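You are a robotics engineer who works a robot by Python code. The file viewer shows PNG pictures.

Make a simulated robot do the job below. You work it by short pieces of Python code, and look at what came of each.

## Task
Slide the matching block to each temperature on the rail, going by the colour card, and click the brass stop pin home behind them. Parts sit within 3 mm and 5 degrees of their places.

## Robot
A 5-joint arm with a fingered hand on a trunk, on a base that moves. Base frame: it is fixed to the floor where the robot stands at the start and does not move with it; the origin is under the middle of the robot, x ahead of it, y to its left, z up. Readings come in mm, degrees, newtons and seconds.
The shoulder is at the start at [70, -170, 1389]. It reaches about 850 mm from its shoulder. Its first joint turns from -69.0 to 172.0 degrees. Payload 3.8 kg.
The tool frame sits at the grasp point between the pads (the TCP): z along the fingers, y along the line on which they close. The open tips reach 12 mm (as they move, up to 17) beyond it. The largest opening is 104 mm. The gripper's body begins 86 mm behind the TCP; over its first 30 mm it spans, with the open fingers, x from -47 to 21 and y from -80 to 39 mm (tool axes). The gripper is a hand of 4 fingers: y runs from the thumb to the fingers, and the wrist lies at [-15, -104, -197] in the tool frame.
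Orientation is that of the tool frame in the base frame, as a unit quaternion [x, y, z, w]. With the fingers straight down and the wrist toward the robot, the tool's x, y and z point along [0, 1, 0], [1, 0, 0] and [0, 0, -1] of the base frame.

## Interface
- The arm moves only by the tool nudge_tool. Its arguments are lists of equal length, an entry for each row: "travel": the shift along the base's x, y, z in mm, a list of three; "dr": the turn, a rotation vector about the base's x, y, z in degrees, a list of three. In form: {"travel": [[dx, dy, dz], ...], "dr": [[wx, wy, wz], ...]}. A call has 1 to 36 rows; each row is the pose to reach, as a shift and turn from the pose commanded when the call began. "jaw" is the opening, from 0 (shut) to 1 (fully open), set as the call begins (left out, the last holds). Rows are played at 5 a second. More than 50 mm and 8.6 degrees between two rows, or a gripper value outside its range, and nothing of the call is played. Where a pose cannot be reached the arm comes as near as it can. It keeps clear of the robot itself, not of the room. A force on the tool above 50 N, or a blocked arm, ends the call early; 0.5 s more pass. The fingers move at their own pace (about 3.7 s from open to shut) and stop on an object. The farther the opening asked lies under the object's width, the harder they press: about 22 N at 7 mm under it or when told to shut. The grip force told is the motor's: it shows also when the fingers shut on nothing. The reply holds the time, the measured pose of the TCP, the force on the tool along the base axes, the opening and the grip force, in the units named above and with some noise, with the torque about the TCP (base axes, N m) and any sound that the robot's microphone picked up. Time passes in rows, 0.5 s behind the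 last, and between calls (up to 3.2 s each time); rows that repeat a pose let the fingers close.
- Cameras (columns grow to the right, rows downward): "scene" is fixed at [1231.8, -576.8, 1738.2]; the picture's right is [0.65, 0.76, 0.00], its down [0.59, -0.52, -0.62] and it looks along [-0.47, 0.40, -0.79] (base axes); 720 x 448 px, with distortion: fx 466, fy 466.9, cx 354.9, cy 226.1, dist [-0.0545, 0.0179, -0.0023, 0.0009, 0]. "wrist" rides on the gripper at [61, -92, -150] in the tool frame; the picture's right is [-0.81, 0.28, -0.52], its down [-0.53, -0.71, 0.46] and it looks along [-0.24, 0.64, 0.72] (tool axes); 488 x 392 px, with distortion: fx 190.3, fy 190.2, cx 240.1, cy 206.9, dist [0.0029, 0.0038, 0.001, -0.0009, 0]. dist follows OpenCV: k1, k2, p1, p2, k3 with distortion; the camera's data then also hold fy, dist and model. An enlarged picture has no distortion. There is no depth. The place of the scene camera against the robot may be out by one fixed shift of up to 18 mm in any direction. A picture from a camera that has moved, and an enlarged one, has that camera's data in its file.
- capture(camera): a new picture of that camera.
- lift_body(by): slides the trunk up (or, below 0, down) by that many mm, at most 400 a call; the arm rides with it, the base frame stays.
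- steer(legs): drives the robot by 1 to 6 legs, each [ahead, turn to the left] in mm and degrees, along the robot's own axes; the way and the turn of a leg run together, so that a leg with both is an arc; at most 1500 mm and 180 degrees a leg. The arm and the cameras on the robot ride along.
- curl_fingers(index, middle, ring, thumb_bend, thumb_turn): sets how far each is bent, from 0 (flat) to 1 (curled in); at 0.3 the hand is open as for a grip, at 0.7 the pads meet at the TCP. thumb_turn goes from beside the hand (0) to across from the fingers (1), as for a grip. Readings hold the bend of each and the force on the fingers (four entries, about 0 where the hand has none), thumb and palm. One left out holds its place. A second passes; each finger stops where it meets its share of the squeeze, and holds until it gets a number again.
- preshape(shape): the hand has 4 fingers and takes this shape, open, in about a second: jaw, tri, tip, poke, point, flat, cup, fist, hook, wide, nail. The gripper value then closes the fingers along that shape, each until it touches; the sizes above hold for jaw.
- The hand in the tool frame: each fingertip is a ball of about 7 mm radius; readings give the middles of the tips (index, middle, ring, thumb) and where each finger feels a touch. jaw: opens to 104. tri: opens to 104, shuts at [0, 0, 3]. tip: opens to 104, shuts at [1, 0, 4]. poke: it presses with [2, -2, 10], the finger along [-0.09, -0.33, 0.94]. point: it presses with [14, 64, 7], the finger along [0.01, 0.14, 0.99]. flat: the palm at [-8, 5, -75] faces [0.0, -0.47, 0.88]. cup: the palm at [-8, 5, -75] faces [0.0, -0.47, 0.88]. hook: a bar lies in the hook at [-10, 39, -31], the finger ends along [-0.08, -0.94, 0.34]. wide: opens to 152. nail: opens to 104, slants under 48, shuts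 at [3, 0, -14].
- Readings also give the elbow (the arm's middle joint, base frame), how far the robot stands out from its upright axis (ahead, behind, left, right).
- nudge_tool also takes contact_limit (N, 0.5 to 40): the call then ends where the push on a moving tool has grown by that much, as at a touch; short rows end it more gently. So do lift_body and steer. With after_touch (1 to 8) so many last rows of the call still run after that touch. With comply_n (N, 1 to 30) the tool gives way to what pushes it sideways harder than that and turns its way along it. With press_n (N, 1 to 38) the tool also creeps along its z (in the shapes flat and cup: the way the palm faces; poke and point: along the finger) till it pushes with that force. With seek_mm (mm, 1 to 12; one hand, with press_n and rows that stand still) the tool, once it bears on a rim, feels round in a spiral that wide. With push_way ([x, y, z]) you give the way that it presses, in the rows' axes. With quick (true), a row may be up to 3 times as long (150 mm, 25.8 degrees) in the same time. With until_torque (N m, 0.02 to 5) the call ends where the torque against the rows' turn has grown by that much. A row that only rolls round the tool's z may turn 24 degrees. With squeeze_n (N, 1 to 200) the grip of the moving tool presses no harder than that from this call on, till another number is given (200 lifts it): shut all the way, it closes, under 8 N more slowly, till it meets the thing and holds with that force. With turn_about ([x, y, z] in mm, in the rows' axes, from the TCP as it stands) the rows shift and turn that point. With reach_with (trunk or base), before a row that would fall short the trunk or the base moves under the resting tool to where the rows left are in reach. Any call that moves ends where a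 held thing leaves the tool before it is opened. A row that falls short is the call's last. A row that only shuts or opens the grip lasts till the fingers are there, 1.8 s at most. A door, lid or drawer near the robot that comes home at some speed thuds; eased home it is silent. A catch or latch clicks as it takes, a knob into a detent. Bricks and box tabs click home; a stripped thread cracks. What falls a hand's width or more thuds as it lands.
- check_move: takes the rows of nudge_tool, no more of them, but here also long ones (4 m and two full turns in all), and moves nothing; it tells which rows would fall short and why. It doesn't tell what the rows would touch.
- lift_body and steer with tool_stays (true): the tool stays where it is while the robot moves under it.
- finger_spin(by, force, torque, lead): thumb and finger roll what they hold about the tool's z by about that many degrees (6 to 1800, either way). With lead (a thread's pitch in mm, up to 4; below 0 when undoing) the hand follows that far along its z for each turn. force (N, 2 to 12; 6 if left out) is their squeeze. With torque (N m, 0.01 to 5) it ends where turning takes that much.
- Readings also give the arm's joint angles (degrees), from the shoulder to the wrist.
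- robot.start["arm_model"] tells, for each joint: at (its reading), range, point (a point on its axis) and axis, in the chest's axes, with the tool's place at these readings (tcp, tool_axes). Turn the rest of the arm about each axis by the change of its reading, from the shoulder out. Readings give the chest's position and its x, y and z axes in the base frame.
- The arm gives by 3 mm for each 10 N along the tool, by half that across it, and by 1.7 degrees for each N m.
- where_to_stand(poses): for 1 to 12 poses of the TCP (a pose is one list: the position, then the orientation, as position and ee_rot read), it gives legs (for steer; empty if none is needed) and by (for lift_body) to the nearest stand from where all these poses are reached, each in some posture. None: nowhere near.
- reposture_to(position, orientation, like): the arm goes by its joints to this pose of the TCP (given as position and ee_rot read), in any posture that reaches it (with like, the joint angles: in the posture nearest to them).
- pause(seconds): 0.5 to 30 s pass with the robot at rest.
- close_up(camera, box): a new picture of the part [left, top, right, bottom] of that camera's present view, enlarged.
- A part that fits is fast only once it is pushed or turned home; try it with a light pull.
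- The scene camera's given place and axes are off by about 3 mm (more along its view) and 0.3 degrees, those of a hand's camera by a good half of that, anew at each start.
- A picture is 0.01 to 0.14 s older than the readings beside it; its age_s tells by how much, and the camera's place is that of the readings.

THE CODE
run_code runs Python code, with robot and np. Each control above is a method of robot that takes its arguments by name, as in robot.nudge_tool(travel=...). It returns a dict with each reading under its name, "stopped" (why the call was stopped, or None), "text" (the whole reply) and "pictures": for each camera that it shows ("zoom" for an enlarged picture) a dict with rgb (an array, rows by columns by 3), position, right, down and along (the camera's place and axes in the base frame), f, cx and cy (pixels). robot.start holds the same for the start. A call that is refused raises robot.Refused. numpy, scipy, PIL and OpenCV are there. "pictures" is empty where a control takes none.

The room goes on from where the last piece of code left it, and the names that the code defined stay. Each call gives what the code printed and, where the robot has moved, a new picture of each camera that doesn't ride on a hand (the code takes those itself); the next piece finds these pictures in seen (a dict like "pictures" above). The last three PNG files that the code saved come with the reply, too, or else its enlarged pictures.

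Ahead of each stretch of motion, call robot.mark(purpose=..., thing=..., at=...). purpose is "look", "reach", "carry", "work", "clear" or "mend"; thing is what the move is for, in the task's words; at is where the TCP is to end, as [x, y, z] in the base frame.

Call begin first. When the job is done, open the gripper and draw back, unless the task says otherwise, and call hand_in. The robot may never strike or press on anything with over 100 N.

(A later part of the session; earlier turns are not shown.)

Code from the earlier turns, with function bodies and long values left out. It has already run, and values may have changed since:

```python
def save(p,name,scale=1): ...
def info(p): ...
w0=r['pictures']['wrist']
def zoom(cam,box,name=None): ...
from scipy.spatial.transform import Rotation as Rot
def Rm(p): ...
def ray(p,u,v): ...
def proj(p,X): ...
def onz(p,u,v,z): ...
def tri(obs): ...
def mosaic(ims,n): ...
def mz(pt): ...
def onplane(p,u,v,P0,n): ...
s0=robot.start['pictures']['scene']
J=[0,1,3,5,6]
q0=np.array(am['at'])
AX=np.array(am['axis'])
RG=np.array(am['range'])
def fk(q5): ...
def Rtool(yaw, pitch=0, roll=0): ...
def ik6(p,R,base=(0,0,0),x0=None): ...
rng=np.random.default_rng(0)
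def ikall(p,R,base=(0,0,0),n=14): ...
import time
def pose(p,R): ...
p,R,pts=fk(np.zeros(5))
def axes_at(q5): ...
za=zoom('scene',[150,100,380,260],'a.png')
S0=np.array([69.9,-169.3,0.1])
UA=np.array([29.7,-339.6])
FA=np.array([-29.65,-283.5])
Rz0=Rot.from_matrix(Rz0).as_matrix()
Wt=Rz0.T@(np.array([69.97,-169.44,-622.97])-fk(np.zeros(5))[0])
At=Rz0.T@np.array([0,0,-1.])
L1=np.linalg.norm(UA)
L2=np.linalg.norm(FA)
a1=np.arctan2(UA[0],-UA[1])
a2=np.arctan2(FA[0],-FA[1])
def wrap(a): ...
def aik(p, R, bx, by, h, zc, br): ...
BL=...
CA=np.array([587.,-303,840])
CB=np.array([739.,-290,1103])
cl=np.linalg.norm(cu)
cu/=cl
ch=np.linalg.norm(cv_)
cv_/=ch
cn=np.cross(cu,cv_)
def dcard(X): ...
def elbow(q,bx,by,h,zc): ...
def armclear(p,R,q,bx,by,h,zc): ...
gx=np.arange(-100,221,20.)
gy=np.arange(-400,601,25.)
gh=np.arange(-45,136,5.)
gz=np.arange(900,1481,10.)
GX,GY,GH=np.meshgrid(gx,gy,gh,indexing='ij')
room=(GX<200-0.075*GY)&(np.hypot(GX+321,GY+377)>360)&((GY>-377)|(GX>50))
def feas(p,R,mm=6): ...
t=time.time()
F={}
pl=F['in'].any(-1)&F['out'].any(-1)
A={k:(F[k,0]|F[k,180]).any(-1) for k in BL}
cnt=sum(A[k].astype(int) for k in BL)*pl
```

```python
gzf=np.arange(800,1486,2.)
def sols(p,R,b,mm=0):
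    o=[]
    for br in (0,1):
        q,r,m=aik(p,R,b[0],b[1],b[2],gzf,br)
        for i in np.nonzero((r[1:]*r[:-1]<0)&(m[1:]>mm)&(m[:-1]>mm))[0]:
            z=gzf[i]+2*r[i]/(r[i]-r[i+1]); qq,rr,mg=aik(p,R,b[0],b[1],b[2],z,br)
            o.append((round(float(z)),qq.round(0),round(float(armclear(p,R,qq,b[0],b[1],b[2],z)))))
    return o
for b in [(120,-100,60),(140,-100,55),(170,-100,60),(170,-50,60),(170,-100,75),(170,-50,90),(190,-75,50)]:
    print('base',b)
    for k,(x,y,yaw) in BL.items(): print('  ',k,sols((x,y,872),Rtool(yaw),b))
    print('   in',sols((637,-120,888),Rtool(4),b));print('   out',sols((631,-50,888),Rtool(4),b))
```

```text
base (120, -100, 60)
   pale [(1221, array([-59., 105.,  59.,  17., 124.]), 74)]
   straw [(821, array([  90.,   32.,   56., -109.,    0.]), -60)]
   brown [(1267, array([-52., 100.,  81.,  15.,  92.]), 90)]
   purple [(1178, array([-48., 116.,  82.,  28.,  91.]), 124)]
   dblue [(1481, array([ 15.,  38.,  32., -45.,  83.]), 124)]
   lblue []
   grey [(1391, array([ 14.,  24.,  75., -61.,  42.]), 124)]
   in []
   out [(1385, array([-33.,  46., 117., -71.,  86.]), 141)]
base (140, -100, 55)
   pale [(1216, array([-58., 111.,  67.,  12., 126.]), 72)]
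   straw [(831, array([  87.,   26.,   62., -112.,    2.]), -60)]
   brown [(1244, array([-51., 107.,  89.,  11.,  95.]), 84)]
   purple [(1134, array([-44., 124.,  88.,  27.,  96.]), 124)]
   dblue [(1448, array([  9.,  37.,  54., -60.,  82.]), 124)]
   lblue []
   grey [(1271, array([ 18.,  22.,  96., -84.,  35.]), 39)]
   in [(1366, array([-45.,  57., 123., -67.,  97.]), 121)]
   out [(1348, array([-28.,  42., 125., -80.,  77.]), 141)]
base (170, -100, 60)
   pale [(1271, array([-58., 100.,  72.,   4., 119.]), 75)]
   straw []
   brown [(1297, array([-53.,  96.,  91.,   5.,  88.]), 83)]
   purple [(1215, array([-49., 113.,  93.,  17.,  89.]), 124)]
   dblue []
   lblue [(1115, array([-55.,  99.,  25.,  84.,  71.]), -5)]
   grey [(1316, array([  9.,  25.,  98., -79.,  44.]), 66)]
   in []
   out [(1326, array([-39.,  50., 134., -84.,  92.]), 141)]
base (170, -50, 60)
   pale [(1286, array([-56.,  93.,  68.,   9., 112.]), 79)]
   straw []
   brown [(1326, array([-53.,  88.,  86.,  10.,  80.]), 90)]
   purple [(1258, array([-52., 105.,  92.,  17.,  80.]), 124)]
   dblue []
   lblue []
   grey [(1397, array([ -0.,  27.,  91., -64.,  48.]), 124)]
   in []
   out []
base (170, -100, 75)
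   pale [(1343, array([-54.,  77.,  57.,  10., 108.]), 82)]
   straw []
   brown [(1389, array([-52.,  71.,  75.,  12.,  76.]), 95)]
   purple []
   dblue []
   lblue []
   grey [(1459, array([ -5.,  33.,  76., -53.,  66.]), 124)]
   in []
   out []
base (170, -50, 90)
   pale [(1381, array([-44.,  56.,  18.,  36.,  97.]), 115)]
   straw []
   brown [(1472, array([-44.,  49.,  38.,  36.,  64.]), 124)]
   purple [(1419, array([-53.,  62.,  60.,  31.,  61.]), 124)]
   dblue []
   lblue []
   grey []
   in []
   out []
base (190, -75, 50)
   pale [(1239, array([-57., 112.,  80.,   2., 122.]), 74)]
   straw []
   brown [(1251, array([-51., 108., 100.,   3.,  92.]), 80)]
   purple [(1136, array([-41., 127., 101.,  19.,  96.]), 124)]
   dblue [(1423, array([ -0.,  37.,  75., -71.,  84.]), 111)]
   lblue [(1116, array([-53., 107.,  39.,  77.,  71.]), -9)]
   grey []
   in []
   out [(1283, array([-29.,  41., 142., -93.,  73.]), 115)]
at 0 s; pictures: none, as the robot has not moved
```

```python
P0=np.array([469,-393.1,1028.])
def tst(tr,dr):
    try: r=robot.check_move(travel=[list(map(float,t)) for t in tr],dr=[list(map(float,t)) for t in dr]); print(r['text'])
    except robot.Refused as e: print('ref',e); return
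    print('  my res',[round(float(aik(P0+t,Rot.from_rotvec(d,degrees=True).as_matrix()@Rtool(0),0.6,0,0,1388.7,1)[1]),1) for t,d in zip(np.array(tr),dr)])
    return r
r=tst([[0,0,-20*i] for i in range(1,11)],[[0,0,0]]*10); print(r.keys())
tst([[0,0,20*i] for i in range(1,11)],[[0,0,0]]*10)
tst([[0,20*i,0] for i in range(1,11)],[[0,0,0]]*10)
tst([[0,0,0] for i in range(1,11)],[[0,0,5*i] for i in range(1,11)])
tst([[0,0,0] for i in range(1,11)],[[3*i,0,0] for i in range(1,11)]);
```

```text
would fall short: row 1, 2, 3, 4, 5, 6, 7, 8, 9, 10 (row 1: the arm can't take that pose from this posture; short by 19.0 mm and 0.0 degrees; the last pose is in reach with the trunk moved by -200.0 mm; with reach_with the robot looks for a place from which the rows are in reach)
fingertips at the last pose, as now bent (base frame): [[526.0, -387.0, 825.0], [527.0, -404.0, 824.0], [527.0, -421.0, 828.0], [409.0, -393.0, 826.0]]
  my res [-4.8, -9.0, -12.5, -15.6, -18.1, -20.1, -21.7, -23.0, -23.8, -24.4]
dict_keys(['stopped', 'text', 'would fall short', 'fingertips at the last pose, as now bent (base frame)', 'pictures'])
would fall short: row 1, 2, 3, 4, 5, 6, 7, 8, 9, 10 (row 1: the arm can't take that pose from this posture; short by 20.0 mm and 0.0 degrees; no clear posture reaches the last pose from here; with reach_with the robot looks for a place from which the rows are in reach)
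fingertips at the last pose, as now bent (base frame): [[526.0, -387.0, 1225.0], [527.0, -404.0, 1224.0], [527.0, -421.0, 1228.0], [409.0, -393.0, 1226.0]]
  my res [5.2, 11.1, 17.5, 24.4, 31.9, 40.5, 48.4, 52.3, 56.2, 59.3]
would fall short: row 1, 2, 3, 4, 5, 6, 7, 8, 9, 10 (row 1: the arm can't take that pose from this posture; short by 9.0 mm and 0.0 degrees; no clear posture reaches the last pose from here; with reach_with the robot looks for a place from which the rows are in reach)
fingertips at the last pose, as now bent (base frame): [[526.0, -187.0, 1025.0], [527.0, -204.0, 1024.0], [527.0, -221.0, 1028.0], [409.0, -193.0, 1026.0]]
  my res [-1.2, -2.3, -3.2, -3.9, -4.3, -4.5, -4.3, -3.8, -3.1, -2.2]
would fall short: row 2, 3, 4, 5, 6, 7, 8, 9, 10 (row 2: the arm can't take that pose from this posture; short by 2.0 mm and 5.0 degrees; the last pose is in reach with the trunk moved by -50.0 mm; with reach_with the robot looks for a place from which the rows are in reach)
fingertips at the last pose, as now bent (base frame): [[501.0, -345.0, 1025.0], [515.0, -355.0, 1024.0], [528.0, -366.0, 1028.0], [430.0, -439.0, 1026.0]]
  my res [-1.2, -2.3, -3.4, -4.6, -5.8, -7.1, -8.5, -9.8, -11.2, -12.4]
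would fall short: row 2, 3, 4, 5, 6, 7, 8, 9, 10 (row 2: the arm can't take that pose from this posture; short by 2.0 mm and 3.0 degrees; the last pose is in reach with the trunk moved by -600.0 mm; with reach_with the robot looks for a place from which the rows are in reach)
fingertips at the last pose, as now bent (base frame): [[526.0, -387.0, 1029.0], [527.0, -401.0, 1019.0], [527.0, -418.0, 1014.0], [409.0, -392.0, 1027.0]]
  my res [-1.0, -2.0, -3.3, -4.8, -6.7, -8.9, -11.5, -14.4, -17.7, -21.2]
at 0 s; pictures: scene
```

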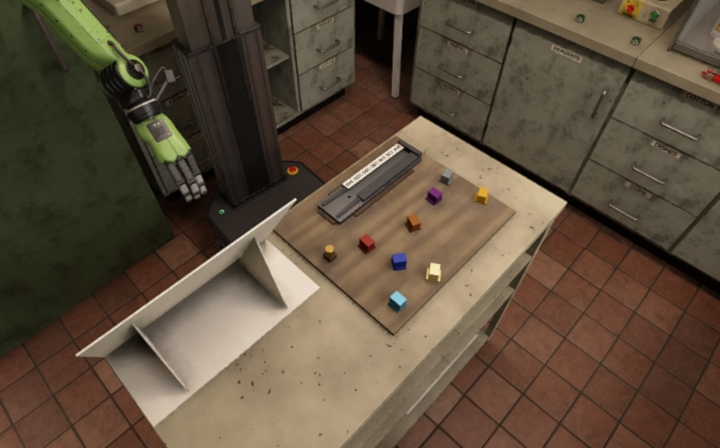

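```python
print([onz(za,u,v,838) for u,v in [(719,108),(450,294)]],[onz(w0,u,v,838) for u,v in [(0,137),(160,210),(240,250)]])
gx=np.arange(0,221,15.);gy=np.arange(-300,501,20.);gh=np.arange(-32,121,4.);gz=np.arange(950,1441,10.)
GX,GY,GH=np.meshgrid(gx,gy,gh,indexing='ij')
room=(GX<200-0.075*GY)&(np.hypot(GX+321,GY+377)>370)
SX,SY,SH=GX[room],GY[room],GH[room];print(len(SX))
def solve_all(p,R,mm=6,cm=25):
    out=[]
    for br in (0,1):
        q,r,m=aik(p,R,SX[:,None],SY[:,None],SH[:,None],gz,br)
        i,j=np.nonzero((r[:,1:]*r[:,:-1]<0)&(m[:,1:]>0)&(m[:,:-1]>0))
        z=gz[j]+10*r[i,j]/(r[i,j]-r[i,j+1])
        q,r,m=aik(p,R,SX[i],SY[i],SH[i],z,br); c=armclear(p,R,q,SX[i],SY[i],SH[i],z)
        g=(m>mm)&(c>cm)&(q[:,2]>25)
        out.append(np.c_[i,z,q,m,c,np.full(len(i),br)][g])
    return np.concatenate(out)
SOL={}
for k,(x,y,yaw) in BL.items():
    SOL[k]=np.concatenate([np.c_[s,np.full(len(s),fl)] for fl in (0,180) for s in [solve_all((x,y,877),Rtool(yaw-fl))]]); print(k,len(SOL[k]))
MOUTH=np.array([632,-65,893.]);RH=4.3;RD=np.array([-np.sin(np.radians(RH)),np.cos(np.radians(RH)),0])
s=solve_all(MOUTH-5*RD,Rtool(RH));i=s[:,0].astype(int)
rs=[];ms=[]
for d in (-60,-15,17):
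    o=[aik(MOUTH+d*RD,Rtool(RH),SX[i],SY[i],SH[i],s[:,1],br) for br in (0,1)]
    rs.append(np.where(s[:,9]==0,o[0][1],o[1][1]));ms.append(np.where(s[:,9]==0,o[0][2],o[1][2]))
rs=np.array(rs).T;ms=np.array(ms).min(0)
PLC=np.c_[s,rs][ms>6]
for th in (0.5,1,2,3,10):
    g=(np.abs(PLC[:,10])<th)&(np.abs(PLC[:,12])<th/2)
    ids=set(PLC[g,0].astype(int)); print(th,len(ids),{k:len(ids&set(SOL[k][:,0].astype(int))) for k in BL})
def show(s):
    for r in s: i=int(r[0]);print((SX[i].item(),SY[i].item(),SH[i].item()),r[1:].round(1))
s=SOL['lblue'];show(s[np.argsort(-s[:,8])][::max(1,len(s)//40)])
```

```text
[array([523.67, 180.56, 838.  ]), array([ 546.36, -181.75,  838.  ])] [array([536.34, -61.22, 838.  ]), array([ 562.3 , -299.74,  838.  ]), array([ 575.24, -480.58,  838.  ])]
20826
pale 1746
straw 2593
brown 4045
purple 4312
dblue 1151
lblue 340
grey 2990
0.5 20 {'pale': 0, 'straw': 0, 'brown': 0, 'purple': 0, 'dblue': 0, 'lblue': 0, 'grey': 0}
1 82 {'pale': 1, 'straw': 0, 'brown': 3, 'purple': 5, 'dblue': 6, 'lblue': 0, 'grey': 2}
2 324 {'pale': 28, 'straw': 18, 'brown': 68, 'purple': 101, 'dblue': 33, 'lblue': 6, 'grey': 86}
3 607 {'pale': 87, 'straw': 56, 'brown': 182, 'purple': 243, 'dblue': 76, 'lblue': 15, 'grey': 196}
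10 1852 {'pale': 303, 'straw': 241, 'brown': 732, 'purple': 612, 'dblue': 429, 'lblue': 58, 'grey': 417}
(180.0, 40.0, 44.0) [1332.9   33.5   45.6   32.9  -82.6   98.5   30.9  129.2    0.   180. ]
(180.0, 200.0, 36.0) [1224.6   43.2   54.6   30.7  -81.9   80.4   28.7  129.2    0.   180. ]
(180.0, -60.0, 52.0) [1364.3   33.2   43.7   28.2  -82.4  106.5   26.2  129.2    0.   180. ]
(165.0, 140.0, 40.0) [1244.1   41.4   53.2   30.8  -83.3   85.6   28.8  129.2    0.   180. ]
(120.0, -40.0, 56.0) [1209.8   44.4   57.1   28.7  -92.6   93.8   22.4  129.2    0.   180. ]
(150.0, 0.0, 48.0) [1266.6   38.3   49.7   35.5  -90.9   96.2   24.1  129.2    0.   180. ]
(195.0, 0.0, 48.0) [1387.4   31.3   43.1   25.9  -76.4  104.6   23.9  129.2    0.   180. ]
(135.0, -40.0, 52.0) [1224.1   41.2   52.7   37.   -96.5   95.7   18.5  126.9    0.   180. ]
(150.0, -20.0, 48.0) [1237.6   38.5   49.9   42.4  -97.8   96.1   17.2  122.3    0.   180. ]
(180.0, 40.0, 40.0) [1242.3   34.7   46.9   52.  -100.2   93.7   14.8  113.5    0.   180. ]
(135.0, -140.0, 60.0) [1245.7   41.7   51.9   31.9  -96.6  102.6   18.4  106.6    0.   180. ]
(180.0, 120.0, 36.0) [1208.3   38.8   50.3   48.5  -97.    85.9   18.   102.9    0.   180. ]
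(180.0, -180.0, 60.0) [1348.1   35.5   43.1   29.6  -90.   112.6   25.    97.6    0.   180. ]
(105.0, -160.0, 72.0) [1094.8   50.3   70.4   29.  -105.1   92.3    9.9   89.7    0.   180. ]
(195.0, -120.0, 52.0) [1341.2   30.    40.8   44.   -95.9  110.1   19.1   86.7    0.   180. ]
(105.0, -120.0, 68.0) [1090.2   50.    69.5   31.9 -105.5   90.     9.5   81.4    0.   180. ]
(135.0, 40.0, 48.0) [1133.9   45.6   59.1   43.  -102.7   85.2   12.3   78.1    0.   180. ]
(150.0, 160.0, 44.0) [1096.4   50.3   65.3   36.5  -96.    74.6   19.    73.4    0.   180. ]
(135.0, 100.0, 48.0) [1097.4   49.4   64.9   38.   -99.4   78.5   15.6   71.2    0.   180. ]
(150.0, -220.0, 64.0) [1239.2   41.6   50.1   36.5 -103.3  107.5   11.7   68.1    0.   180. ]
(150.0, 180.0, 48.0) [1057.    53.6   72.5   31.7  -94.6   69.9   20.4   65.4    0.   180. ]
(105.0, -80.0, 68.0) [1050.7   51.5   74.5   32.4 -106.5   84.9    8.5   62.3    0.   180. ]
(165.0, 180.0, 40.0) [1091.7   49.7   63.1   41.6  -98.5   73.4   16.5   60.1    0.   180. ]
(150.0, 180.0, 56.0) [1011.1   56.6   83.1   25.3  -93.3   65.5   21.7   57.9    0.   180. ]
(105.0, -100.0, 76.0) [1011.2   53.2   83.3   26.9 -106.1   82.3    8.9   56.2    0.   180. ]
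(195.0, -300.0, 68.0) [1317.9   38.8   43.    31.6  -98.8  118.    16.2   54.5    0.   180. ]
(165.0, -280.0, 68.0) [1247.7   42.    48.8   35.4 -104.9  111.8   10.1   49.9    0.   180. ]
(210.0, -280.0, 64.0) [1215.   -53.1  102.2   59.1   48.9   78.    12.9   47.7    1.     0. ]
(210.0, -280.0, 80.0) [1290.5  -55.    81.1   43.4   55.    69.8   11.    45.8    0.     0. ]
(210.0, -260.0, 60.0) [1196.   -52.2  105.9   60.5   50.    78.6   13.8   44.     1.     0. ]
(210.0, -180.0, 60.0) [1227.8  -55.4   98.4   53.6   56.2   70.5   10.6   42.5    1.     0. ]
(210.0, -200.0, 76.0) [1286.5  -55.8   79.6   39.2   61.7   65.    10.2   39.9    0.     0. ]
(210.0, -260.0, 84.0) [1300.9  -55.    75.1   35.7   60.6   67.    11.    38.8    0.     0. ]
(195.0, -280.0, 68.0) [1218.1  -54.    98.2   51.7   53.8   77.1   12.    37.6    1.     0. ]
(180.0, 240.0, 52.0) [986.1  59.4  84.7  27.7 -94.   59.7  21.   36.8   0.  180. ]
(210.0, -200.0, 80.0) [1292.   -56.    75.3   33.5   65.1   63.9   10.    35.5    0.     0. ]
(210.0, -280.0, 56.0) [1142.5  -48.8  114.5   63.2   50.8   84.5   17.2   33.8    1.     0. ]
(195.0, -200.0, 64.0) [1220.6  -55.    96.3   48.1   59.5   71.8   11.    32.7    1.     0. ]
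(120.0, 20.0, 64.0) [ 996.1   53.9   80.5   34.8 -107.    75.2    8.    32.2    0.   180. ]
(210.0, -160.0, 80.0) [1280.7  -56.4   73.2   26.9   71.9   61.7    9.6   31.     0.     0. ]
(210.0, -240.0, 88.0) [1300.7  -54.6   69.7   26.2   67.7   64.8   11.4   29.1    0.     0. ]
(195.0, -160.0, 60.0) [1205.3  -55.3   98.5   46.9   63.    70.6   10.7   27.5    1.     0. ]
(135.0, 80.0, 56.0) [1003.7   53.7   76.3   39.6 -107.1   72.8    7.9   25.2    0.   180. ]
at 0 s; pictures: none, as the robot has not moved
```

```python
order=['pale','straw','brown','purple','dblue','lblue','grey']
def cands(k,th=3.5):
    pl={}
    for r in PLC:
        g=max(abs(r[10])/2,abs(r[12]))
        if g<th/2 and r[7]>8: pl.setdefault(int(r[0]),[]).append((r,g))
    o=[]
    for s in SOL[k]:
        if s[7]<8 or s[8]<40: continue
        for r,g in pl.get(int(s[0]),[]):
            c=abs(s[1]-r[1])/100*2+np.abs(s[2:7]-r[2:7]).max()/40*2+g*1.5
            o.append((int(s[0]),c,s,r))
    return o
def legs_ttt(a,b):
    d=np.array(b[:2])-a[:2];L=np.linalg.norm(d)
    if L<1: return abs(b[2]-a[2])/30
    th=np.degrees(np.arctan2(d[1],d[0]))
    return L/150+min(abs(wrap(t-a[2]))+abs(wrap(b[2]-t)) for t in (th,th+180))/30
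def st(i): return np.array([SX[i],SY[i],SH[i]])
for th in (3,4.5,7):
    C={k:sorted(cands(k,th),key=lambda c:c[1])[:400] for k in order};print(th,{k:len(v) for k,v in C.items()})
    if min(len(v) for v in C.values())==0: continue
    prev=[(0,np.array([0,0,0.]),[])]
    for k in order:
        cur=[]
        PA=np.array([p[1] for p in prev]);pc=np.array([p[0] for p in prev])
        for c in C[k]:
            b=st(c[0]);d=b[:2]-PA[:,:2];L=np.linalg.norm(d,axis=1);t=np.degrees(np.arctan2(d[:,1],d[:,0]))
            tu=np.minimum(*[abs(wrap(tt-PA[:,2]))+abs(wrap(b[2]-tt)) for tt in (t,t+180)]);tu=np.where(L<1,abs(b[2]-PA[:,2]),tu)
            m=L/150+tu/30;m=np.where(m>0,m+2,0)
            j=np.argmin(pc+m);cur.append((pc[j]+m[j]+c[1],b,prev[j][2]+[c]))
        prev=cur
    best=min(prev,key=lambda p:p[0]);print(best[0])
    for k,c in zip(order,best[2]): print(k,st(c[0]),'\n    pick',c[2][1:].round(0),'\n    place',c[3][1:].round(1))
```

```text
3 {'pale': 47, 'straw': 42, 'brown': 186, 'purple': 248, 'dblue': 70, 'lblue': 7, 'grey': 179}
79.70022715918833
pale [135.   0.  44.] 
    pick [1167.  -55.  117.   63.   22.  123.   11.   79.    1.    0.] 
    place [1408.5  -33.6   43.2  114.2  -58.3   71.4   29.8  145.8    0.    -0.8    0.2   -0.8]
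straw [ 90. 280.  36.] 
    pick [1180.  -57.  126.   75.    9.  133.    9.  129.    1.    0.] 
    place [1431.9  -48.7   65.8   77.8   -8.1   90.6   17.3  145.8    0.     1.    -0.     0.5]
brown [ 165. -220.   80.] 
    pick [1352.  -52.   81.   80.    4.   90.   14.   83.    0.    0.] 
    place [1388.3  -42.1   49.8  121.   -80.7  109.7   23.   134.5    0.    -1.9   -0.1   -0.3]
purple [ 165. -220.   80.] 
    pick [1355.   43.   34.   26. -104.  138.   11.  129.    0.  180.] 
    place [1388.3  -42.1   49.8  121.   -80.7  109.7   23.   134.5    0.    -1.9   -0.1   -0.3]
dblue [195.  40.  32.] 
    pick [1375.    7.   33.   82.  -73.   65.   42.  129.    0.    0.] 
    place [1377.1  -33.6   37.   125.3  -62.9   56.5   18.7  145.8    0.    -0.     0.4   -1.5]
lblue [ 120. -100.   60.] 
    pick [1214.   44.   56.   29.  -95.   98.   20.  126.    0.  180.] 
    place [1395.   -37.3   49.1  116.4  -67.5   90.5   27.6  145.8    0.    -1.8    0.    -0.5]
grey [ 120. -100.   60.] 
    pick [1396.   14.   24.   75.  -61.   42.   47.  129.    0.    0.] 
    place [1395.   -37.3   49.1  116.4  -67.5   90.5   27.6  145.8    0.    -1.8    0.    -0.5]
4.5 {'pale': 117, 'straw': 74, 'brown': 400, 'purple': 400, 'dblue': 187, 'lblue': 24, 'grey': 297}
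78.57886724950453
pale [180.   0.  40.] 
    pick [1191.  -54.  119.   76.   12.  121.   12.   77.    1.    0.] 
    place [1349.7  -36.4   44.9  130.2  -70.1   70.7   13.8  145.8    0.    -2.7    0.2   -1.2]
straw [ 105. -300.   76.] 
    pick [1049.   76.   38.   30.  -72.   14.   28.   58.    0.    0.] 
    place [1408.3  -16.1   38.6  102.3  -78.5   85.4   36.5  145.8    0.     3.5    0.8   -1.9]
brown [ 165. -220.   80.] 
    pick [1352.  -52.   81.   80.    4.   90.   14.   83.    0.    0.] 
    place [1388.3  -42.1   49.8  121.   -80.7  109.7   23.   134.5    0.    -1.9   -0.1   -0.3]
purple [ 165. -220.   80.] 
    pick [1355.   43.   34.   26. -104.  138.   11.  129.    0.  180.] 
    place [1388.3  -42.1   49.8  121.   -80.7  109.7   23.   134.5    0.    -1.9   -0.1   -0.3]
dblue [195.  40.  32.] 
    pick [1375.    7.   33.   82.  -73.   65.   42.  129.    0.    0.] 
    place [1377.1  -33.6   37.   125.3  -62.9   56.5   18.7  145.8    0.    -0.     0.4   -1.5]
lblue [ 120. -100.   60.] 
    pick [1214.   44.   56.   29.  -95.   98.   20.  126.    0.  180.] 
    place [1395.   -37.3   49.1  116.4  -67.5   90.5   27.6  145.8    0.    -1.8    0.    -0.5]
grey [ 120. -100.   60.] 
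    pick [1396.   14.   24.   75.  -61.   42.   47.  129.    0.    0.] 
    place [1395.   -37.3   49.1  116.4  -67.5   90.5   27.6  145.8    0.    -1.8    0.    -0.5]
7 {'pale': 173, 'straw': 110, 'brown': 400, 'purple': 400, 'dblue': 335, 'lblue': 36, 'grey': 338}
72.70182884503188
pale [180.  20.  36.] 
    pick [1164.  -52.  123.   76.   15.  122.   14.   77.    1.    0.] 
    place [1372.2  -33.6   39.6  125.3  -65.1   61.9   18.7  145.8    0.    -0.5    0.4   -1.4]
straw [180.  20.  24.] 
    pick [1420.   39.   -2.   36.  -38.   -3.   21.  129.    0.    0.] 
    place [1386.1  -19.5   19.7  119.8  -66.6   32.    24.2  145.8    0.     5.8    1.3   -3. ]
brown [ 120. -100.   60.] 
    pick [1341.   45.   34.   26. -106.  138.    9.  129.    0.  180.] 
    place [1395.   -37.3   49.1  116.4  -67.5   90.5   27.6  145.8    0.    -1.8    0.    -0.5]
purple [ 120. -100.   60.] 
    pick [1183.  -48.  116.   82.   28.   91.   18.  129.    1.    0.] 
    place [1395.   -37.3   49.1  116.4  -67.5   90.5   27.6  145.8    0.    -1.8    0.    -0.5]
dblue [ 105. -120.   52.] 
    pick [1384.   18.   38.   57.  -69.   75.   46.  129.    0.    0.] 
    place [1384.9  -20.    36.   113.8  -72.9   66.7   30.2  145.8    0.     3.5    0.9   -2.3]
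lblue [ 120. -100.   60.] 
    pick [1214.   44.   56.   29.  -95.   98.   20.  126.    0.  180.] 
    place [1395.   -37.3   49.1  116.4  -67.5   90.5   27.6  145.8    0.    -1.8    0.    -0.5]
grey [ 120. -100.   60.] 
    pick [1396.   14.   24.   75.  -61.   42.   47.  129.    0.    0.] 
    place [1395.   -37.3   49.1  116.4  -67.5   90.5   27.6  145.8    0.    -1.8    0.    -0.5]
at 0 s; pictures: none, as the robot has not moved
```

```python
g=np.meshgrid(np.arange(60,211,10.),np.arange(-260,161,10.),np.arange(26,90,2.),indexing='ij')
rm=g[0]<200-0.075*g[1];X_,Y_,H_=[a[rm] for a in g];zz=np.arange(1100,1441,5.)
def minres(p,R,zz=zz):
    best=np.full(len(X_),99.);bz=np.zeros(len(X_))
    for br in (0,1):
        q,r,m=aik(p,R,X_[:,None],Y_[:,None],H_[:,None],zz,br)
        r=np.where((m>6)&(q[...,2]>22),np.abs(r),99)
        i,j=np.nonzero(r<8);c=armclear(p,R,q[i,j],X_[i],Y_[i],H_[i],zz[j]);r[i[c<35],j[c<35]]=99
        j=r.argmin(1);rr=r.min(1);bz=np.where(rr<best,zz[j],bz);best=np.minimum(best,rr)
    return best,bz
MR={}
for k,(x,y,yaw) in BL.items():
    fl=(0,180) if k in('brown','purple','lblue') else (0,)
    MR[k]=np.min([minres((x,y,877),Rtool(yaw-f))[0] for f in fl],0)
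MR['place'],pz=minres(MOUTH-5*RD,Rtool(RH))
gr=[aik(MOUTH+d*RD,Rtool(RH),X_,Y_,H_,pz,0) for d in (-60,-5,17)]
M=np.array([MR[k] for k in MR]).T
for i in np.argsort(M.max(1))[:25]: print(X_[i],Y_[i],H_[i],M[i].round(1),pz[i],[round(float(a[1][i]),1) for a in gr],gr[0][2][i].round())
print('without straw')
M2=np.delete(M,1,1)
sc_=M2.max(1)+0.3*np.abs(gr[2][1]-gr[1][1])
for i in np.argsort(sc_)[:25]: print(X_[i],Y_[i],H_[i],M[i].round(1),pz[i],[round(float(a[1][i]),1) for a in gr],gr[0][2][i].round())
```

```text
150.0 -190.0 64.0 [1.4 2.2 0.3 0.  1.8 0.2 2.3 0.2] 1340.0 [3.8, 0.2, -2.5] 15.0
150.0 -210.0 66.0 [2.3 2.2 0.4 0.1 1.9 0.1 2.3 0. ] 1340.0 [4.3, 0.0, -2.7] 15.0
140.0 -180.0 62.0 [1.2 2.5 1.1 0.3 0.4 0.1 2.4 0.2] 1350.0 [3.4, -0.2, -2.7] 18.0
140.0 -200.0 64.0 [2.1 2.4 0.8 0.3 0.4 0.2 2.5 0.2] 1345.0 [4.4, 0.2, -2.5] 17.0
150.0 -170.0 62.0 [2.1 2.6 0.  0.1 1.7 0.3 2.1 0.3] 1345.0 [2.6, -0.3, -2.7] 15.0
160.0 -140.0 60.0 [0.3 2.4 0.1 0.1 2.8 0.9 1.8 0.2] 1340.0 [0.7, -0.2, -2.3] 13.0
170.0 -120.0 58.0 [0.6 2.8 0.2 0.4 2.7 0.1 2.8 0.3] 1330.0 [-0.6, -0.3, -2.3] 10.0
150.0 -120.0 56.0 [0.2 2.8 0.1 0.  0.4 0.1 2.4 0.2] 1345.0 [1.4, 0.2, -2.0] 15.0
150.0 -140.0 58.0 [0.1 2.5 0.5 0.1 0.5 0.1 2.9 0.3] 1345.0 [1.9, -0.3, -2.7] 15.0
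160.0 -160.0 62.0 [1.  2.1 0.1 0.1 2.9 0.9 2.2 0.2] 1335.0 [2.1, 0.2, -2.2] 12.0
140.0 -130.0 56.0 [0.8 2.9 0.5 0.1 0.2 1.8 2.6 0.3] 1355.0 [2.1, -0.3, -2.6] 18.0
160.0 -130.0 58.0 [0.8 2.3 0.7 0.5 1.6 0.1 2.9 0.1] 1335.0 [1.1, 0.1, -2.1] 12.0
160.0 -110.0 56.0 [0.7 2.9 1.2 0.4 1.6 0.1 2.4 0.1] 1340.0 [-0.2, -0.1, -2.0] 13.0
150.0 -180.0 64.0 [2.8 2.8 0.1 0.4 2.9 1.  1.1 0.3] 1345.0 [2.9, 0.3, -2.0] 15.0
140.0 -150.0 58.0 [0.8 2.8 0.8 0.1 0.2 1.2 2.9 0.2] 1350.0 [2.9, -0.2, -2.7] 18.0
140.0 -210.0 66.0 [2.6 2.9 0.3 0.2 1.6 0.  1.3 0.3] 1355.0 [3.5, -0.3, -2.8] 19.0
150.0 -130.0 58.0 [0.5 2.9 1.  0.  1.6 0.2 1.5 0.2] 1350.0 [0.9, -0.2, -2.3] 16.0
140.0 -220.0 66.0 [2.9 2.2 0.6 0.3 0.4 0.  2.6 0. ] 1345.0 [4.8, 0.0, -2.7] 18.0
150.0 -150.0 60.0 [0.8 3.  0.4 0.  1.6 0.2 2.  0. ] 1345.0 [2.0, 0.0, -2.2] 15.0
140.0 -160.0 60.0 [1.5 3.  0.6 0.4 0.3 0.  2.  0.2] 1350.0 [3.0, 0.2, -2.2] 18.0
150.0 -230.0 68.0 [3.  2.  0.5 0.3 2.  0.8 2.4 0. ] 1340.0 [4.8, -0.0, -2.8] 16.0
160.0 -180.0 64.0 [2.2 2.2 0.4 0.  3.  1.9 2.3 0. ] 1335.0 [2.9, 0.0, -2.5] 12.0
160.0 -120.0 58.0 [0.1 3.  0.2 0.  2.7 0.4 1.5 0.1] 1340.0 [-0.2, 0.1, -1.8] 13.0
150.0 -200.0 66.0 [1.8 2.8 1.2 0.5 3.  1.4 1.2 0.3] 1345.0 [3.5, 0.3, -2.2] 16.0
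140.0 -190.0 64.0 [1.7 3.1 0.1 0.3 1.6 0.  1.2 0.2] 1355.0 [3.1, -0.2, -2.6] 19.0
without straw
180.0 10.0 42.0 [0.2 6.3 0.  0.2 0.4 0.1 0.8 0.1] 1335.0 [-10.4, 0.1, 0.4] -99.0
170.0 -20.0 46.0 [0.4 5.8 0.6 0.1 0.9 0.1 0.8 0.2] 1345.0 [-6.6, -0.2, -0.7] 3.0
150.0 -60.0 50.0 [0.6 4.8 0.7 0.1 0.6 0.  0.3 0.1] 1360.0 [-1.3, 0.1, -1.2] 15.0
160.0 -20.0 46.0 [0.5 6.2 0.3 0.1 0.9 0.  0.  0.1] 1360.0 [-4.0, -0.1, -0.8] 10.0
170.0 0.0 44.0 [0.1 6.7 0.9 0.3 1.1 0.1 0.  0.1] 1345.0 [-10.0, 0.1, 0.2] -99.0
170.0 -10.0 44.0 [0.6 5.8 0.5 0.1 0.1 0.  1.  0. ] 1350.0 [-5.2, -0.0, -0.6] 7.0
170.0 10.0 42.0 [0.4 6.7 0.9 0.3 0.4 1.2 0.  0.1] 1355.0 [-6.1, 0.1, -0.1] 6.0
180.0 0.0 44.0 [0.2 6.2 0.1 0.2 1.1 0.1 0.6 0.2] 1325.0 [-10.1, 0.2, 0.8] -99.0
190.0 40.0 38.0 [0.5 6.9 0.8 0.1 0.  0.5 0.5 0. ] 1320.0 [-11.1, 0.0, 1.8] -99.0
160.0 0.0 44.0 [0.2 7.1 0.2 0.1 1.1 1.3 0.1 0. ] 1365.0 [-4.7, -0.0, -0.3] 9.0
160.0 -40.0 48.0 [0.3 5.3 1.1 0.3 0.8 0.1 0.6 0.2] 1355.0 [-3.2, -0.2, -1.2] 11.0
180.0 20.0 40.0 [0.5 6.3 0.2 0.3 0.1 1.3 0.9 0.1] 1350.0 [-7.2, -0.1, -0.3] 4.0
190.0 30.0 40.0 [0.1 6.8 0.7 0.2 0.6 0.  0.4 0.8] 1315.0 [-11.3, -0.8, 1.4] -99.0
160.0 -30.0 46.0 [0.1 5.3 1.  0.3 0.1 0.9 1.1 0.2] 1360.0 [-2.5, -0.2, -1.3] 14.0
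170.0 20.0 42.0 [0.3 7.6 0.4 0.2 1.4 0.  0.  0.1] 1350.0 [-11.2, -0.1, 0.4] -99.0
150.0 -40.0 48.0 [0.1 5.6 0.1 0.2 0.7 1.3 0.  0.2] 1365.0 [-2.0, 0.2, -0.8] 14.0
140.0 -100.0 54.0 [0.1 4.1 0.6 0.2 0.3 1.1 0.7 0.2] 1365.0 [0.5, -0.2, -2.0] 20.0
150.0 -80.0 52.0 [0.1 3.9 0.4 0.2 0.5 0.  1.3 0.1] 1355.0 [-0.5, 0.1, -1.5] 16.0
140.0 -70.0 52.0 [0.5 5.2 0.4 0.2 1.4 0.8 0.  0.2] 1370.0 [-0.9, 0.2, -1.0] 17.0
180.0 -30.0 48.0 [0.7 5.4 1.  0.3 1.7 0.1 1.5 0.2] 1325.0 [-9.0, -0.2, -0.4] -99.0
140.0 -90.0 54.0 [0.5 4.6 0.8 0.3 1.4 0.  0.1 0.3] 1365.0 [-0.2, 0.3, -1.2] 18.0
180.0 30.0 40.0 [0.1 7.3 0.5 0.  0.7 0.2 0.  0.1] 1305.0 [-8.9, -0.1, 3.8] -99.0
140.0 -120.0 56.0 [0.3 3.7 0.6 0.  0.3 0.2 1.3 0.2] 1360.0 [1.3, -0.2, -2.1] 19.0
150.0 -30.0 48.0 [0.6 6.6 0.9 0.2 1.7 0.1 0.1 0.2] 1370.0 [-3.3, -0.2, -0.8] 12.0
150.0 -50.0 50.0 [0.2 5.7 0.  0.2 1.6 0.  0.1 0.2] 1365.0 [-2.6, -0.2, -1.1] 13.0
at 0 s; pictures: none, as the robot has not moved
```

```python
for i in range(2): print(robot.capture(camera='wrist')['text'])
def chest(r): 
    A=np.array(r['chest axes']).T; return np.array(r['chest position'],float),Rot.from_matrix(A).as_matrix()
last=robot.start
def jq(r): return np.array(r['joint angles'])[J]
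def mpose(r): return np.array(r['position'],float),Rot.from_quat(r['ee_rot']).as_matrix()
def fkw(q,r=None):
    c,A=chest(r or last);p,R,_=fk(q);return c+A@p,Rot.from_matrix(A@R).as_matrix()
def rows(poses,cmd):
    return dict(travel=[(p-cmd[0]).round(3).tolist() for p,R in poses],dr=[Rot.from_matrix(R@cmd[1].T).as_rotvec(degrees=True).round(4).tolist() for p,R in poses])
b=(145,-85,53)
for k,(x,y,yaw) in BL.items(): print('  ',k,sols((x,y,877),Rtool(yaw),b),sols((x,y,877),Rtool(yaw-180),b))
for d in (-60,-45,-30,-15,0,17): print(d,sols(MOUTH+d*RD,Rtool(RH),b))
qs=q0[J]
for qf in ([-53,120,125,-19,120],[-53,112,120,-19,115],[-56,108,112,-15,115],[-56,105,109,-10,112]):
    p,R=fkw(qf);tips=[p+R@np.array(t) for t in ((-28,74,0),(24,74,0),(-47,39,-86))]
    print(qf,p,[np.hypot(*t[:2]).round() for t in tips],R[:,2])
    ps=[fkw(qs+(np.array(qf)-qs)*t) for t in np.linspace(0,1,7)[1:]]
    print(robot.check_move(**rows(ps,fkw(qs)))['text'])
for qf in ([-42,54,120,-66,90],[44,56,29,-95,98],[14,24,85,-70,40]):
    ps=[fkw(qs+(np.array(qf)-qs)*t) for t in np.linspace(0,1,25)[1:]]
    print(robot.check_move(**rows(ps,fkw(qs)))['text'])
```

```text
taken
taken
   pale [(1219, array([-58., 112.,  68.,  11., 125.]), 74)] []
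   straw [(827, array([  87.,   24.,   63., -113.,    2.]), -60)] []
   brown [(1247, array([-51., 108.,  90.,  11.,  94.]), 87)] []
   purple [(1135, array([-43., 125.,  90.,  27.,  96.]), 129)] []
   dblue [(1449, array([  8.,  37.,  57., -61.,  81.]), 129)] []
   lblue [] [(1146, array([  42.,   54.,   52., -113.,   95.]), 66), (1233, array([  39.,   50.,   42., -101.,  100.]), 101)]
   grey [(1263, array([ 18.,  21.,  99., -86.,  34.]), 31)] []
-60 [(1332, array([-60.,  82., 130., -67., 124.]), 117), (1353, array([-51.,  66., 126., -66., 105.]), 117)]
-45 [(1367, array([-43.,  56., 124., -67.,  93.]), 132)]
-30 [(1368, array([-39.,  51., 124., -70.,  87.]), 146)]
-15 [(1365, array([-35.,  47., 125., -73.,  83.]), 146)]
0 [(1359, array([-32.,  44., 125., -76.,  79.]), 146)]
17 [(1348, array([-29.,  41., 127., -80.,  75.]), 146)]
[-53, 120, 125, -19, 120] [ 389.17 -276.98 1025.05] [np.float64(550.0), np.float64(519.0), np.float64(556.0)] [-0.15  0.18 -0.97]
every row is in reach
fingertips at the last pose, as now bent (base frame): [[444.0, -262.0, 1016.0], [447.0, -278.0, 1012.0], [450.0, -295.0, 1012.0], [331.0, -286.0, 1031.0]]
[-53, 112, 120, -19, 115] [ 398.9  -321.17 1009.09] [np.float64(585.0), np.float64(554.0), np.float64(586.0)] [-0.08  0.17 -0.98]
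every row is in reach
fingertips at the last pose, as now bent (base frame): [[455.0, -311.0, 1003.0], [457.0, -327.0, 999.0], [459.0, -345.0, 1000.0], [339.0, -325.0, 1011.0]]
[-56, 108, 112, -15, 115] [ 393.17 -372.83  980.56] [np.float64(615.0), np.float64(585.0), np.float64(617.0)] [-0.09  0.16 -0.98]
every row is in reach
fingertips at the last pose, as now bent (base frame): [[450.0, -368.0, 973.0], [451.0, -385.0, 969.0], [450.0, -402.0, 970.0], [334.0, -371.0, 985.0]]
[-56, 105, 109, -10, 112] [ 385.98 -383.04  973.42] [np.float64(616.0), np.float64(584.0), np.float64(621.0)] [-0.1   0.19 -0.98]
every row is in reach
fingertips at the last pose, as now bent (base frame): [[443.0, -377.0, 966.0], [444.0, -393.0, 961.0], [444.0, -411.0, 962.0], [327.0, -383.0, 978.0]]
every row is in reach
fingertips at the last pose, as now bent (base frame): [[314.0, -465.0, 896.0], [302.0, -476.0, 896.0], [289.0, -487.0, 901.0], [233.0, -380.0, 898.0]]
every row is in reach
fingertips at the last pose, as now bent (base frame): [[282.0, -777.0, 1045.0], [272.0, -763.0, 1044.0], [263.0, -749.0, 1048.0], [376.0, -706.0, 1046.0]]
every row is in reach
fingertips at the last pose, as now bent (base frame): [[596.0, -420.0, 916.0], [586.0, -433.0, 915.0], [575.0, -446.0, 919.0], [502.0, -349.0, 916.0]]
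at 0 s; pictures: scene
```

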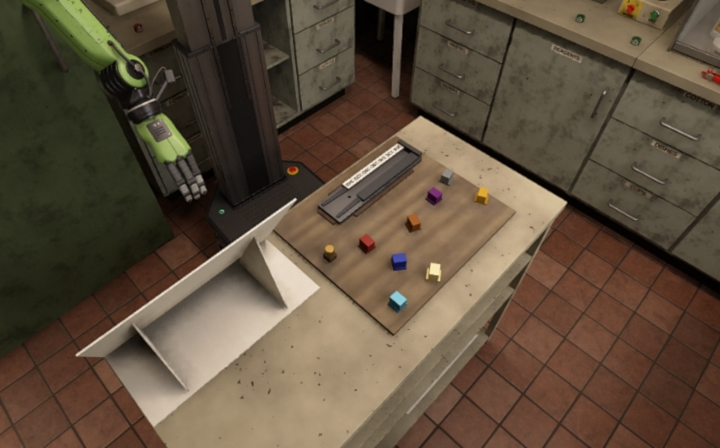

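```python
def brief(r):
    print({k:r[k] for k in ('stopped','time','position','force','torque','finger_gap','gripper_force','joint angles','robot x, y, heading','chest position') if k in r})
cmdq=q0[J].copy()
def cmdw(): return fkw(cmdq)
def smooth(n): t=np.linspace(0,1,n+1)[1:]; return 0.5*t+0.5*(3*t*t-2*t**3)
def play(qs,**kw):
    global last,cmdq
    r=robot.nudge_tool(**rows([fkw(q) for q in qs],cmdw()),**kw); last=r; cmdq=np.array(qs[-1],float); brief(r); return r
robot.mark(purpose='reach',thing='pale straw block (200)',at=[926,-79,878])
qf=np.array([-53,120,131,-19,120.])
r=play([cmdq+(qf-cmdq)*t for t in smooth(6)],jaw=0.45); print(r['text'],r['pictures'].keys())
print(cmdw()[0])
last=robot.steer(legs=[[0,-31.8],[167,0]]);print(last['text']);print(cmdw()[0])
w1=robot.capture(camera='wrist')['pictures']['wrist'];save(w1,'a.png',2)
```

```text
{'stopped': None, 'time': 1.1, 'position': [438.1, -346.0, 1022.8], 'force': [-0.4, 0.5, 0.2], 'torque': [-0.06, -0.04, 0.04], 'finger_gap': 51.3, 'gripper_force': 0.1, 'joint angles': [-53.1, 119.9, 0.0, 115.4, 0.0, -18.9, 119.7], 'robot x, y, heading': [1.1, -2.7, -0.2], 'chest position': [0.6, -0.0, 1389.8]}
time: 1.1
position: [438.1, -346.0, 1022.8]
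ee_rot: [0.685, 0.727, 0.006, -0.048]
force: [-0.4, 0.5, 0.2]
torque: [-0.06, -0.04, 0.04]
finger_gap: 51.3
gripper_force: 0.1
shape: jaw
bend: [0.51, 0.5, 0.51, 0.5, 1.0]
finger forces: [0.0, 0.1, 0.0, 0.0, 0.0, 0.0]
fingertips: [[5.9, 30.8, 3.5], [-11.0, 33.5, 4.7], [-27.4, 32.7, -0.2], [0.2, -32.0, 3.3]]
joint angles: [-53.1, 119.9, 0.0, 115.4, 0.0, -18.9, 119.7]
elbow: [222.1, -463.4, 1468.0]
out of reach, approached as far as the arm can: row 3 (row 3: the arm can't take that pose from this posture; short by 40.0 mm and 5.0 degrees)
joints allow a turn about the tool's z of: [0.0, 0.0]
trunk travel left (down, up): [-841.0, 99.0]
robot x, y, heading: [1.1, -2.7, -0.2]
stands out: [507.0, 272.0, 309.0, 542.0]
chest position: [0.6, -0.0, 1389.8]
chest axes: [[1.0, 0.0, -0.0002], [0.0, 1.0, 0.0004], [0.0002, -0.0004, 1.0]] dict_keys([])
[ 354.84 -236.96 1033.25]
time: 4.2
position: [326.9, -610.8, 1025.3]
ee_rot: [0.858, 0.512, 0.022, -0.042]
force: [0.2, 1.0, 1.1]
torque: [-0.03, -0.04, -0.01]
finger_gap: 47.4
gripper_force: 0.0
shape: jaw
bend: [0.52, 0.52, 0.52, 0.51, 1.0]
finger forces: [0.0, 0.0, 0.0, 0.1, 0.1, 0.0]
fingertips: [[5.7, 30.0, 4.1], [-10.6, 31.3, 3.4], [-27.4, 30.1, 0.1], [0.1, -31.2, 3.3]]
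joint angles: [-52.8, 119.5, 0.0, 115.4, 0.0, -18.8, 119.5]
elbow: [80.3, -598.1, 1466.5]
trunk travel left (down, up): [-841.0, 99.0]
robot x, y, heading: [137.5, -84.1, -31.7]
stands out: [504.0, 272.0, 309.0, 542.0]
chest position: [136.8, -84.3, 1388.8]
chest axes: [[0.8487, -0.5289, 0.0029], [0.5289, 0.8487, 0.0], [-0.0025, 0.0015, 1.0]]
[ 312.98 -473.46 1033.44]
at 4 s; pictures: scene, a.png
```

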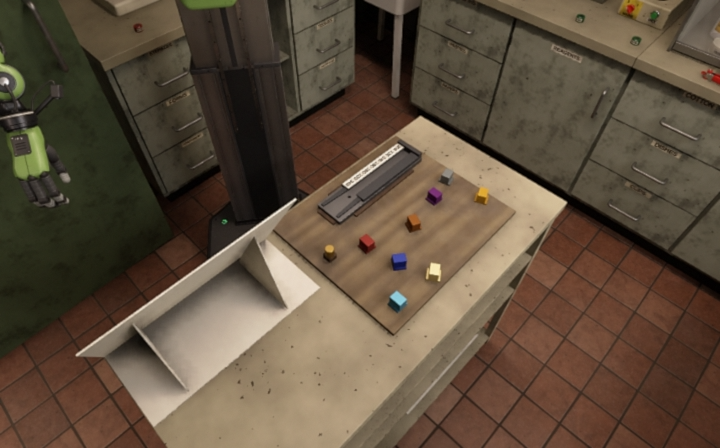

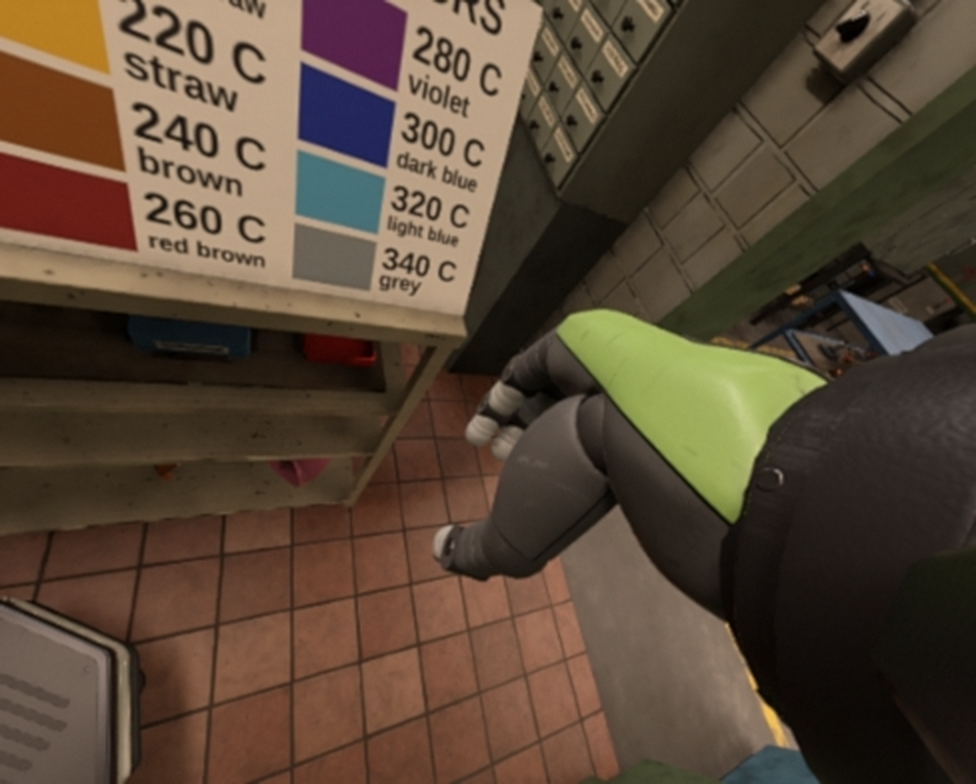

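```python
cmdq=q0[J]+(qf-q0[J])*smooth(6)[1];print(cmdq,cmdw()[0],fkw(jq(last))[0],last['position'])
print(Rot.from_matrix(mpose(last)[1]@cmdw()[1].T).as_rotvec(degrees=True))
r=robot.check_move(travel=[[0,0,0]],dr=[[0,0,0]]);print(r['text'])
print([cmdw()[0]+cmdw()[1]@t for t in last['fingertips']])
print([mpose(last)[0]+mpose(last)[1]@t for t in last['fingertips']])
for n in (1,2,3,4,6,8,16):
    ps=[fkw(cmdq+(qf-cmdq)*t) for t in np.linspace(0,1,n+1)[1:]]
    print(n,robot.check_move(**rows(ps,cmdw()))['text'].split('\n')[0])
for dz in (-6,-4,-3,-2,-1,1,2,3,4,6):
    print(dz,robot.check_move(travel=[[0,0,dz]],dr=[[0,0,0]])['text'].split('\n')[0][:130])
```

```text
[-53.   119.82 115.55 -19.02 119.82] [ 327.21 -608.83 1024.4 ] [ 327.3  -610.01 1025.02] [326.9, -610.8, 1025.3]
[-0.01 -0.1   0.16]
every row is in reach
fingertips at the last pose, as now bent (base frame): [[358.0, -621.0, 1018.0], [351.0, -636.0, 1018.0], [343.0, -651.0, 1020.0], [301.0, -597.0, 1022.0]]
[array([ 356.26, -617.7 , 1019.24]), array([ 349.62, -632.65, 1018.56]), array([ 340.56, -647.09, 1020.57]), array([ 299.82, -593.61, 1022.72])]
[array([ 355.98, -619.59, 1020.19]), array([ 349.39, -634.56, 1019.51]), array([ 340.37, -649.02, 1021.5 ]), array([ 299.48, -595.66, 1023.57])]
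1 would fall short: row 1 (row 1: the arm can't take that pose from this posture; short by 125.0 mm and 14.0 degrees; another posture of the arm reaches the last pose; with reach_with the robot looks for a place from which the rows are in reach)
2 every row is in reach
3 every row is in reach
4 every row is in reach
6 every row is in reach
8 every row is in reach
16 every row is in reach
-6 would fall short: row 1 (row 1: the arm can't take that pose from this posture; short by 5.0 mm and 0.0 degrees; no clear posture 
-4 every row is in reach
-3 every row is in reach
-2 every row is in reach
-1 every row is in reach
1 every row is in reach
2 every row is in reach
3 every row is in reach
4 would fall short: row 1 (row 1: the arm can't take that pose from this posture; short by 3.0 mm and 0.0 degrees; no clear posture 
6 would fall short: row 1 (row 1: the arm can't take that pose from this posture; short by 6.0 mm and 0.0 degrees; no clear posture
at 4 s; pictures: scene
```

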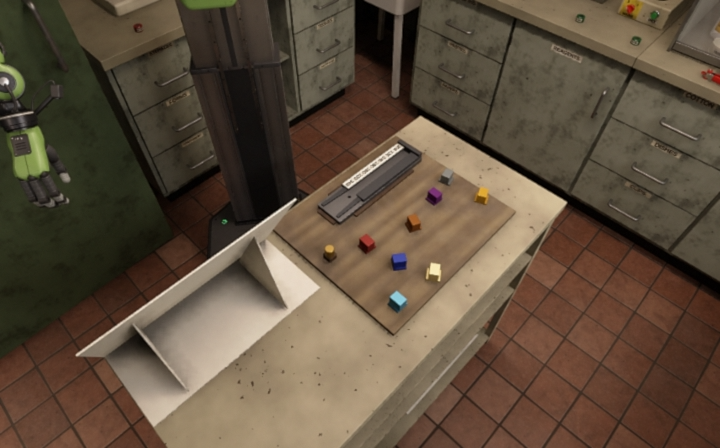

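```python
t0=time.time()
def chk(ps,cmd):
    r=robot.check_move(**rows(ps,cmd));return r['text'].split('\n')[0]
for dq in (1,2,3,4,4.5,5,5.5,6,7,8,9,10,11,12,13,14):
    q=cmdq+[0,0,dq,0,0];p=fkw(q);print(dq,np.linalg.norm(p[0]-cmdw()[0]).round(),chk([p],cmdw())[:125])
for i in range(20):
    d=rng.normal(size=5);q=cmdq+d;p=fkw(q);s=max(np.linalg.norm(p[0]-cmdw()[0])/45,Rot.from_matrix(p[1]@cmdw()[1].T).magnitude()/np.radians(8))
    print((d/s).round(1),chk([fkw(cmdq+d/s*k) for k in (1,2,3)],cmdw())[:135])
print(time.time()-t0)
```

```text
1 9.0 every row is in reach
2 18.0 every row is in reach
3 27.0 every row is in reach
4 35.0 every row is in reach
4.5 40.0 every row is in reach
5 44.0 every row is in reach
5.5 49.0 every row is in reach
6 53.0 every row is in reach
7 62.0 every row is in reach
8 71.0 every row is in reach
9 80.0 every row is in reach
10 88.0 would fall short: row 1 (row 1: the arm can't take that pose from this posture; short by 55.0 mm and 6.0 degrees; another pos
11 97.0 would fall short: row 1 (row 1: the arm can't take that pose from this posture; short by 73.0 mm and 8.0 degrees; another pos
12 106.0 would fall short: row 1 (row 1: the arm can't take that pose from this posture; short by 83.0 mm and 9.0 degrees; another pos
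13 115.0 would fall short: row 1 (row 1: the arm can't take that pose from this posture; short by 96.0 mm and 11.0 degrees; another po
14 124.0 would fall short: row 1 (row 1: the arm can't take that pose from this posture; short by 103.0 mm and 11.0 degrees; another p
[ 7.3 -5.   4.8 -3.5 -0.9] every row is in reach
[ 0.9 10.6  3.6 -7.1  3.7] would fall short: row 3 (row 3: joint 2 at its end (1 is at the shoulder); short by 14.0 mm and 3.0 degrees; no clear posture reaches t
[-1.4 -2.9 -5.1 -0.2 -0.4] every row is in reach
[-1.2 -4.2 -5.2  0.4  0.5] every row is in reach
[ 5.5 -0.4  2.6  3.  -0.2] every row is in reach
[ 0.4 -2.   8.2 -7.  -0.2] every row is in reach
[ 4.3 -0.3 -1.8  0.7  1.6] every row is in reach
[ 2.2  1.1  2.9  3.6 -4.3] every row is in reach
[-2.5  5.8  3.3  1.6  4.5] every row is in reach
[ 1.9 -1.7 -2.5 -2.3  3.7] every row is in reach
[-3.9 -0.9 -0.7  3.8 -6.5] every row is in reach
[-0.1  4.6  4.2  1.5 -1. ] every row is in reach
[ 5.1 -4.8  2.8  1.5  1.7] every row is in reach
[ 1.4  1.1  4.9 -6.  -6.5] every row is in reach
[ 0.7  0.2  0.7  7.1 -2.6] every row is in reach
[ 2.4  1.2  7.5 -4.5 -1.7] every row is in reach
[-2.9  8.5 -5.3 10.6 10.2] every row is in reach
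[ 2.1  1.  -3.7  0.4 -3.4] every row is in reach
[-3.1  1.7 -2.6  8.1 -1.1] every row is in reach
[-4.2 -2.9 -3.5 -0.9  3.4] every row is in reach
2.723144292831421
at 4 s; pictures: scene
```

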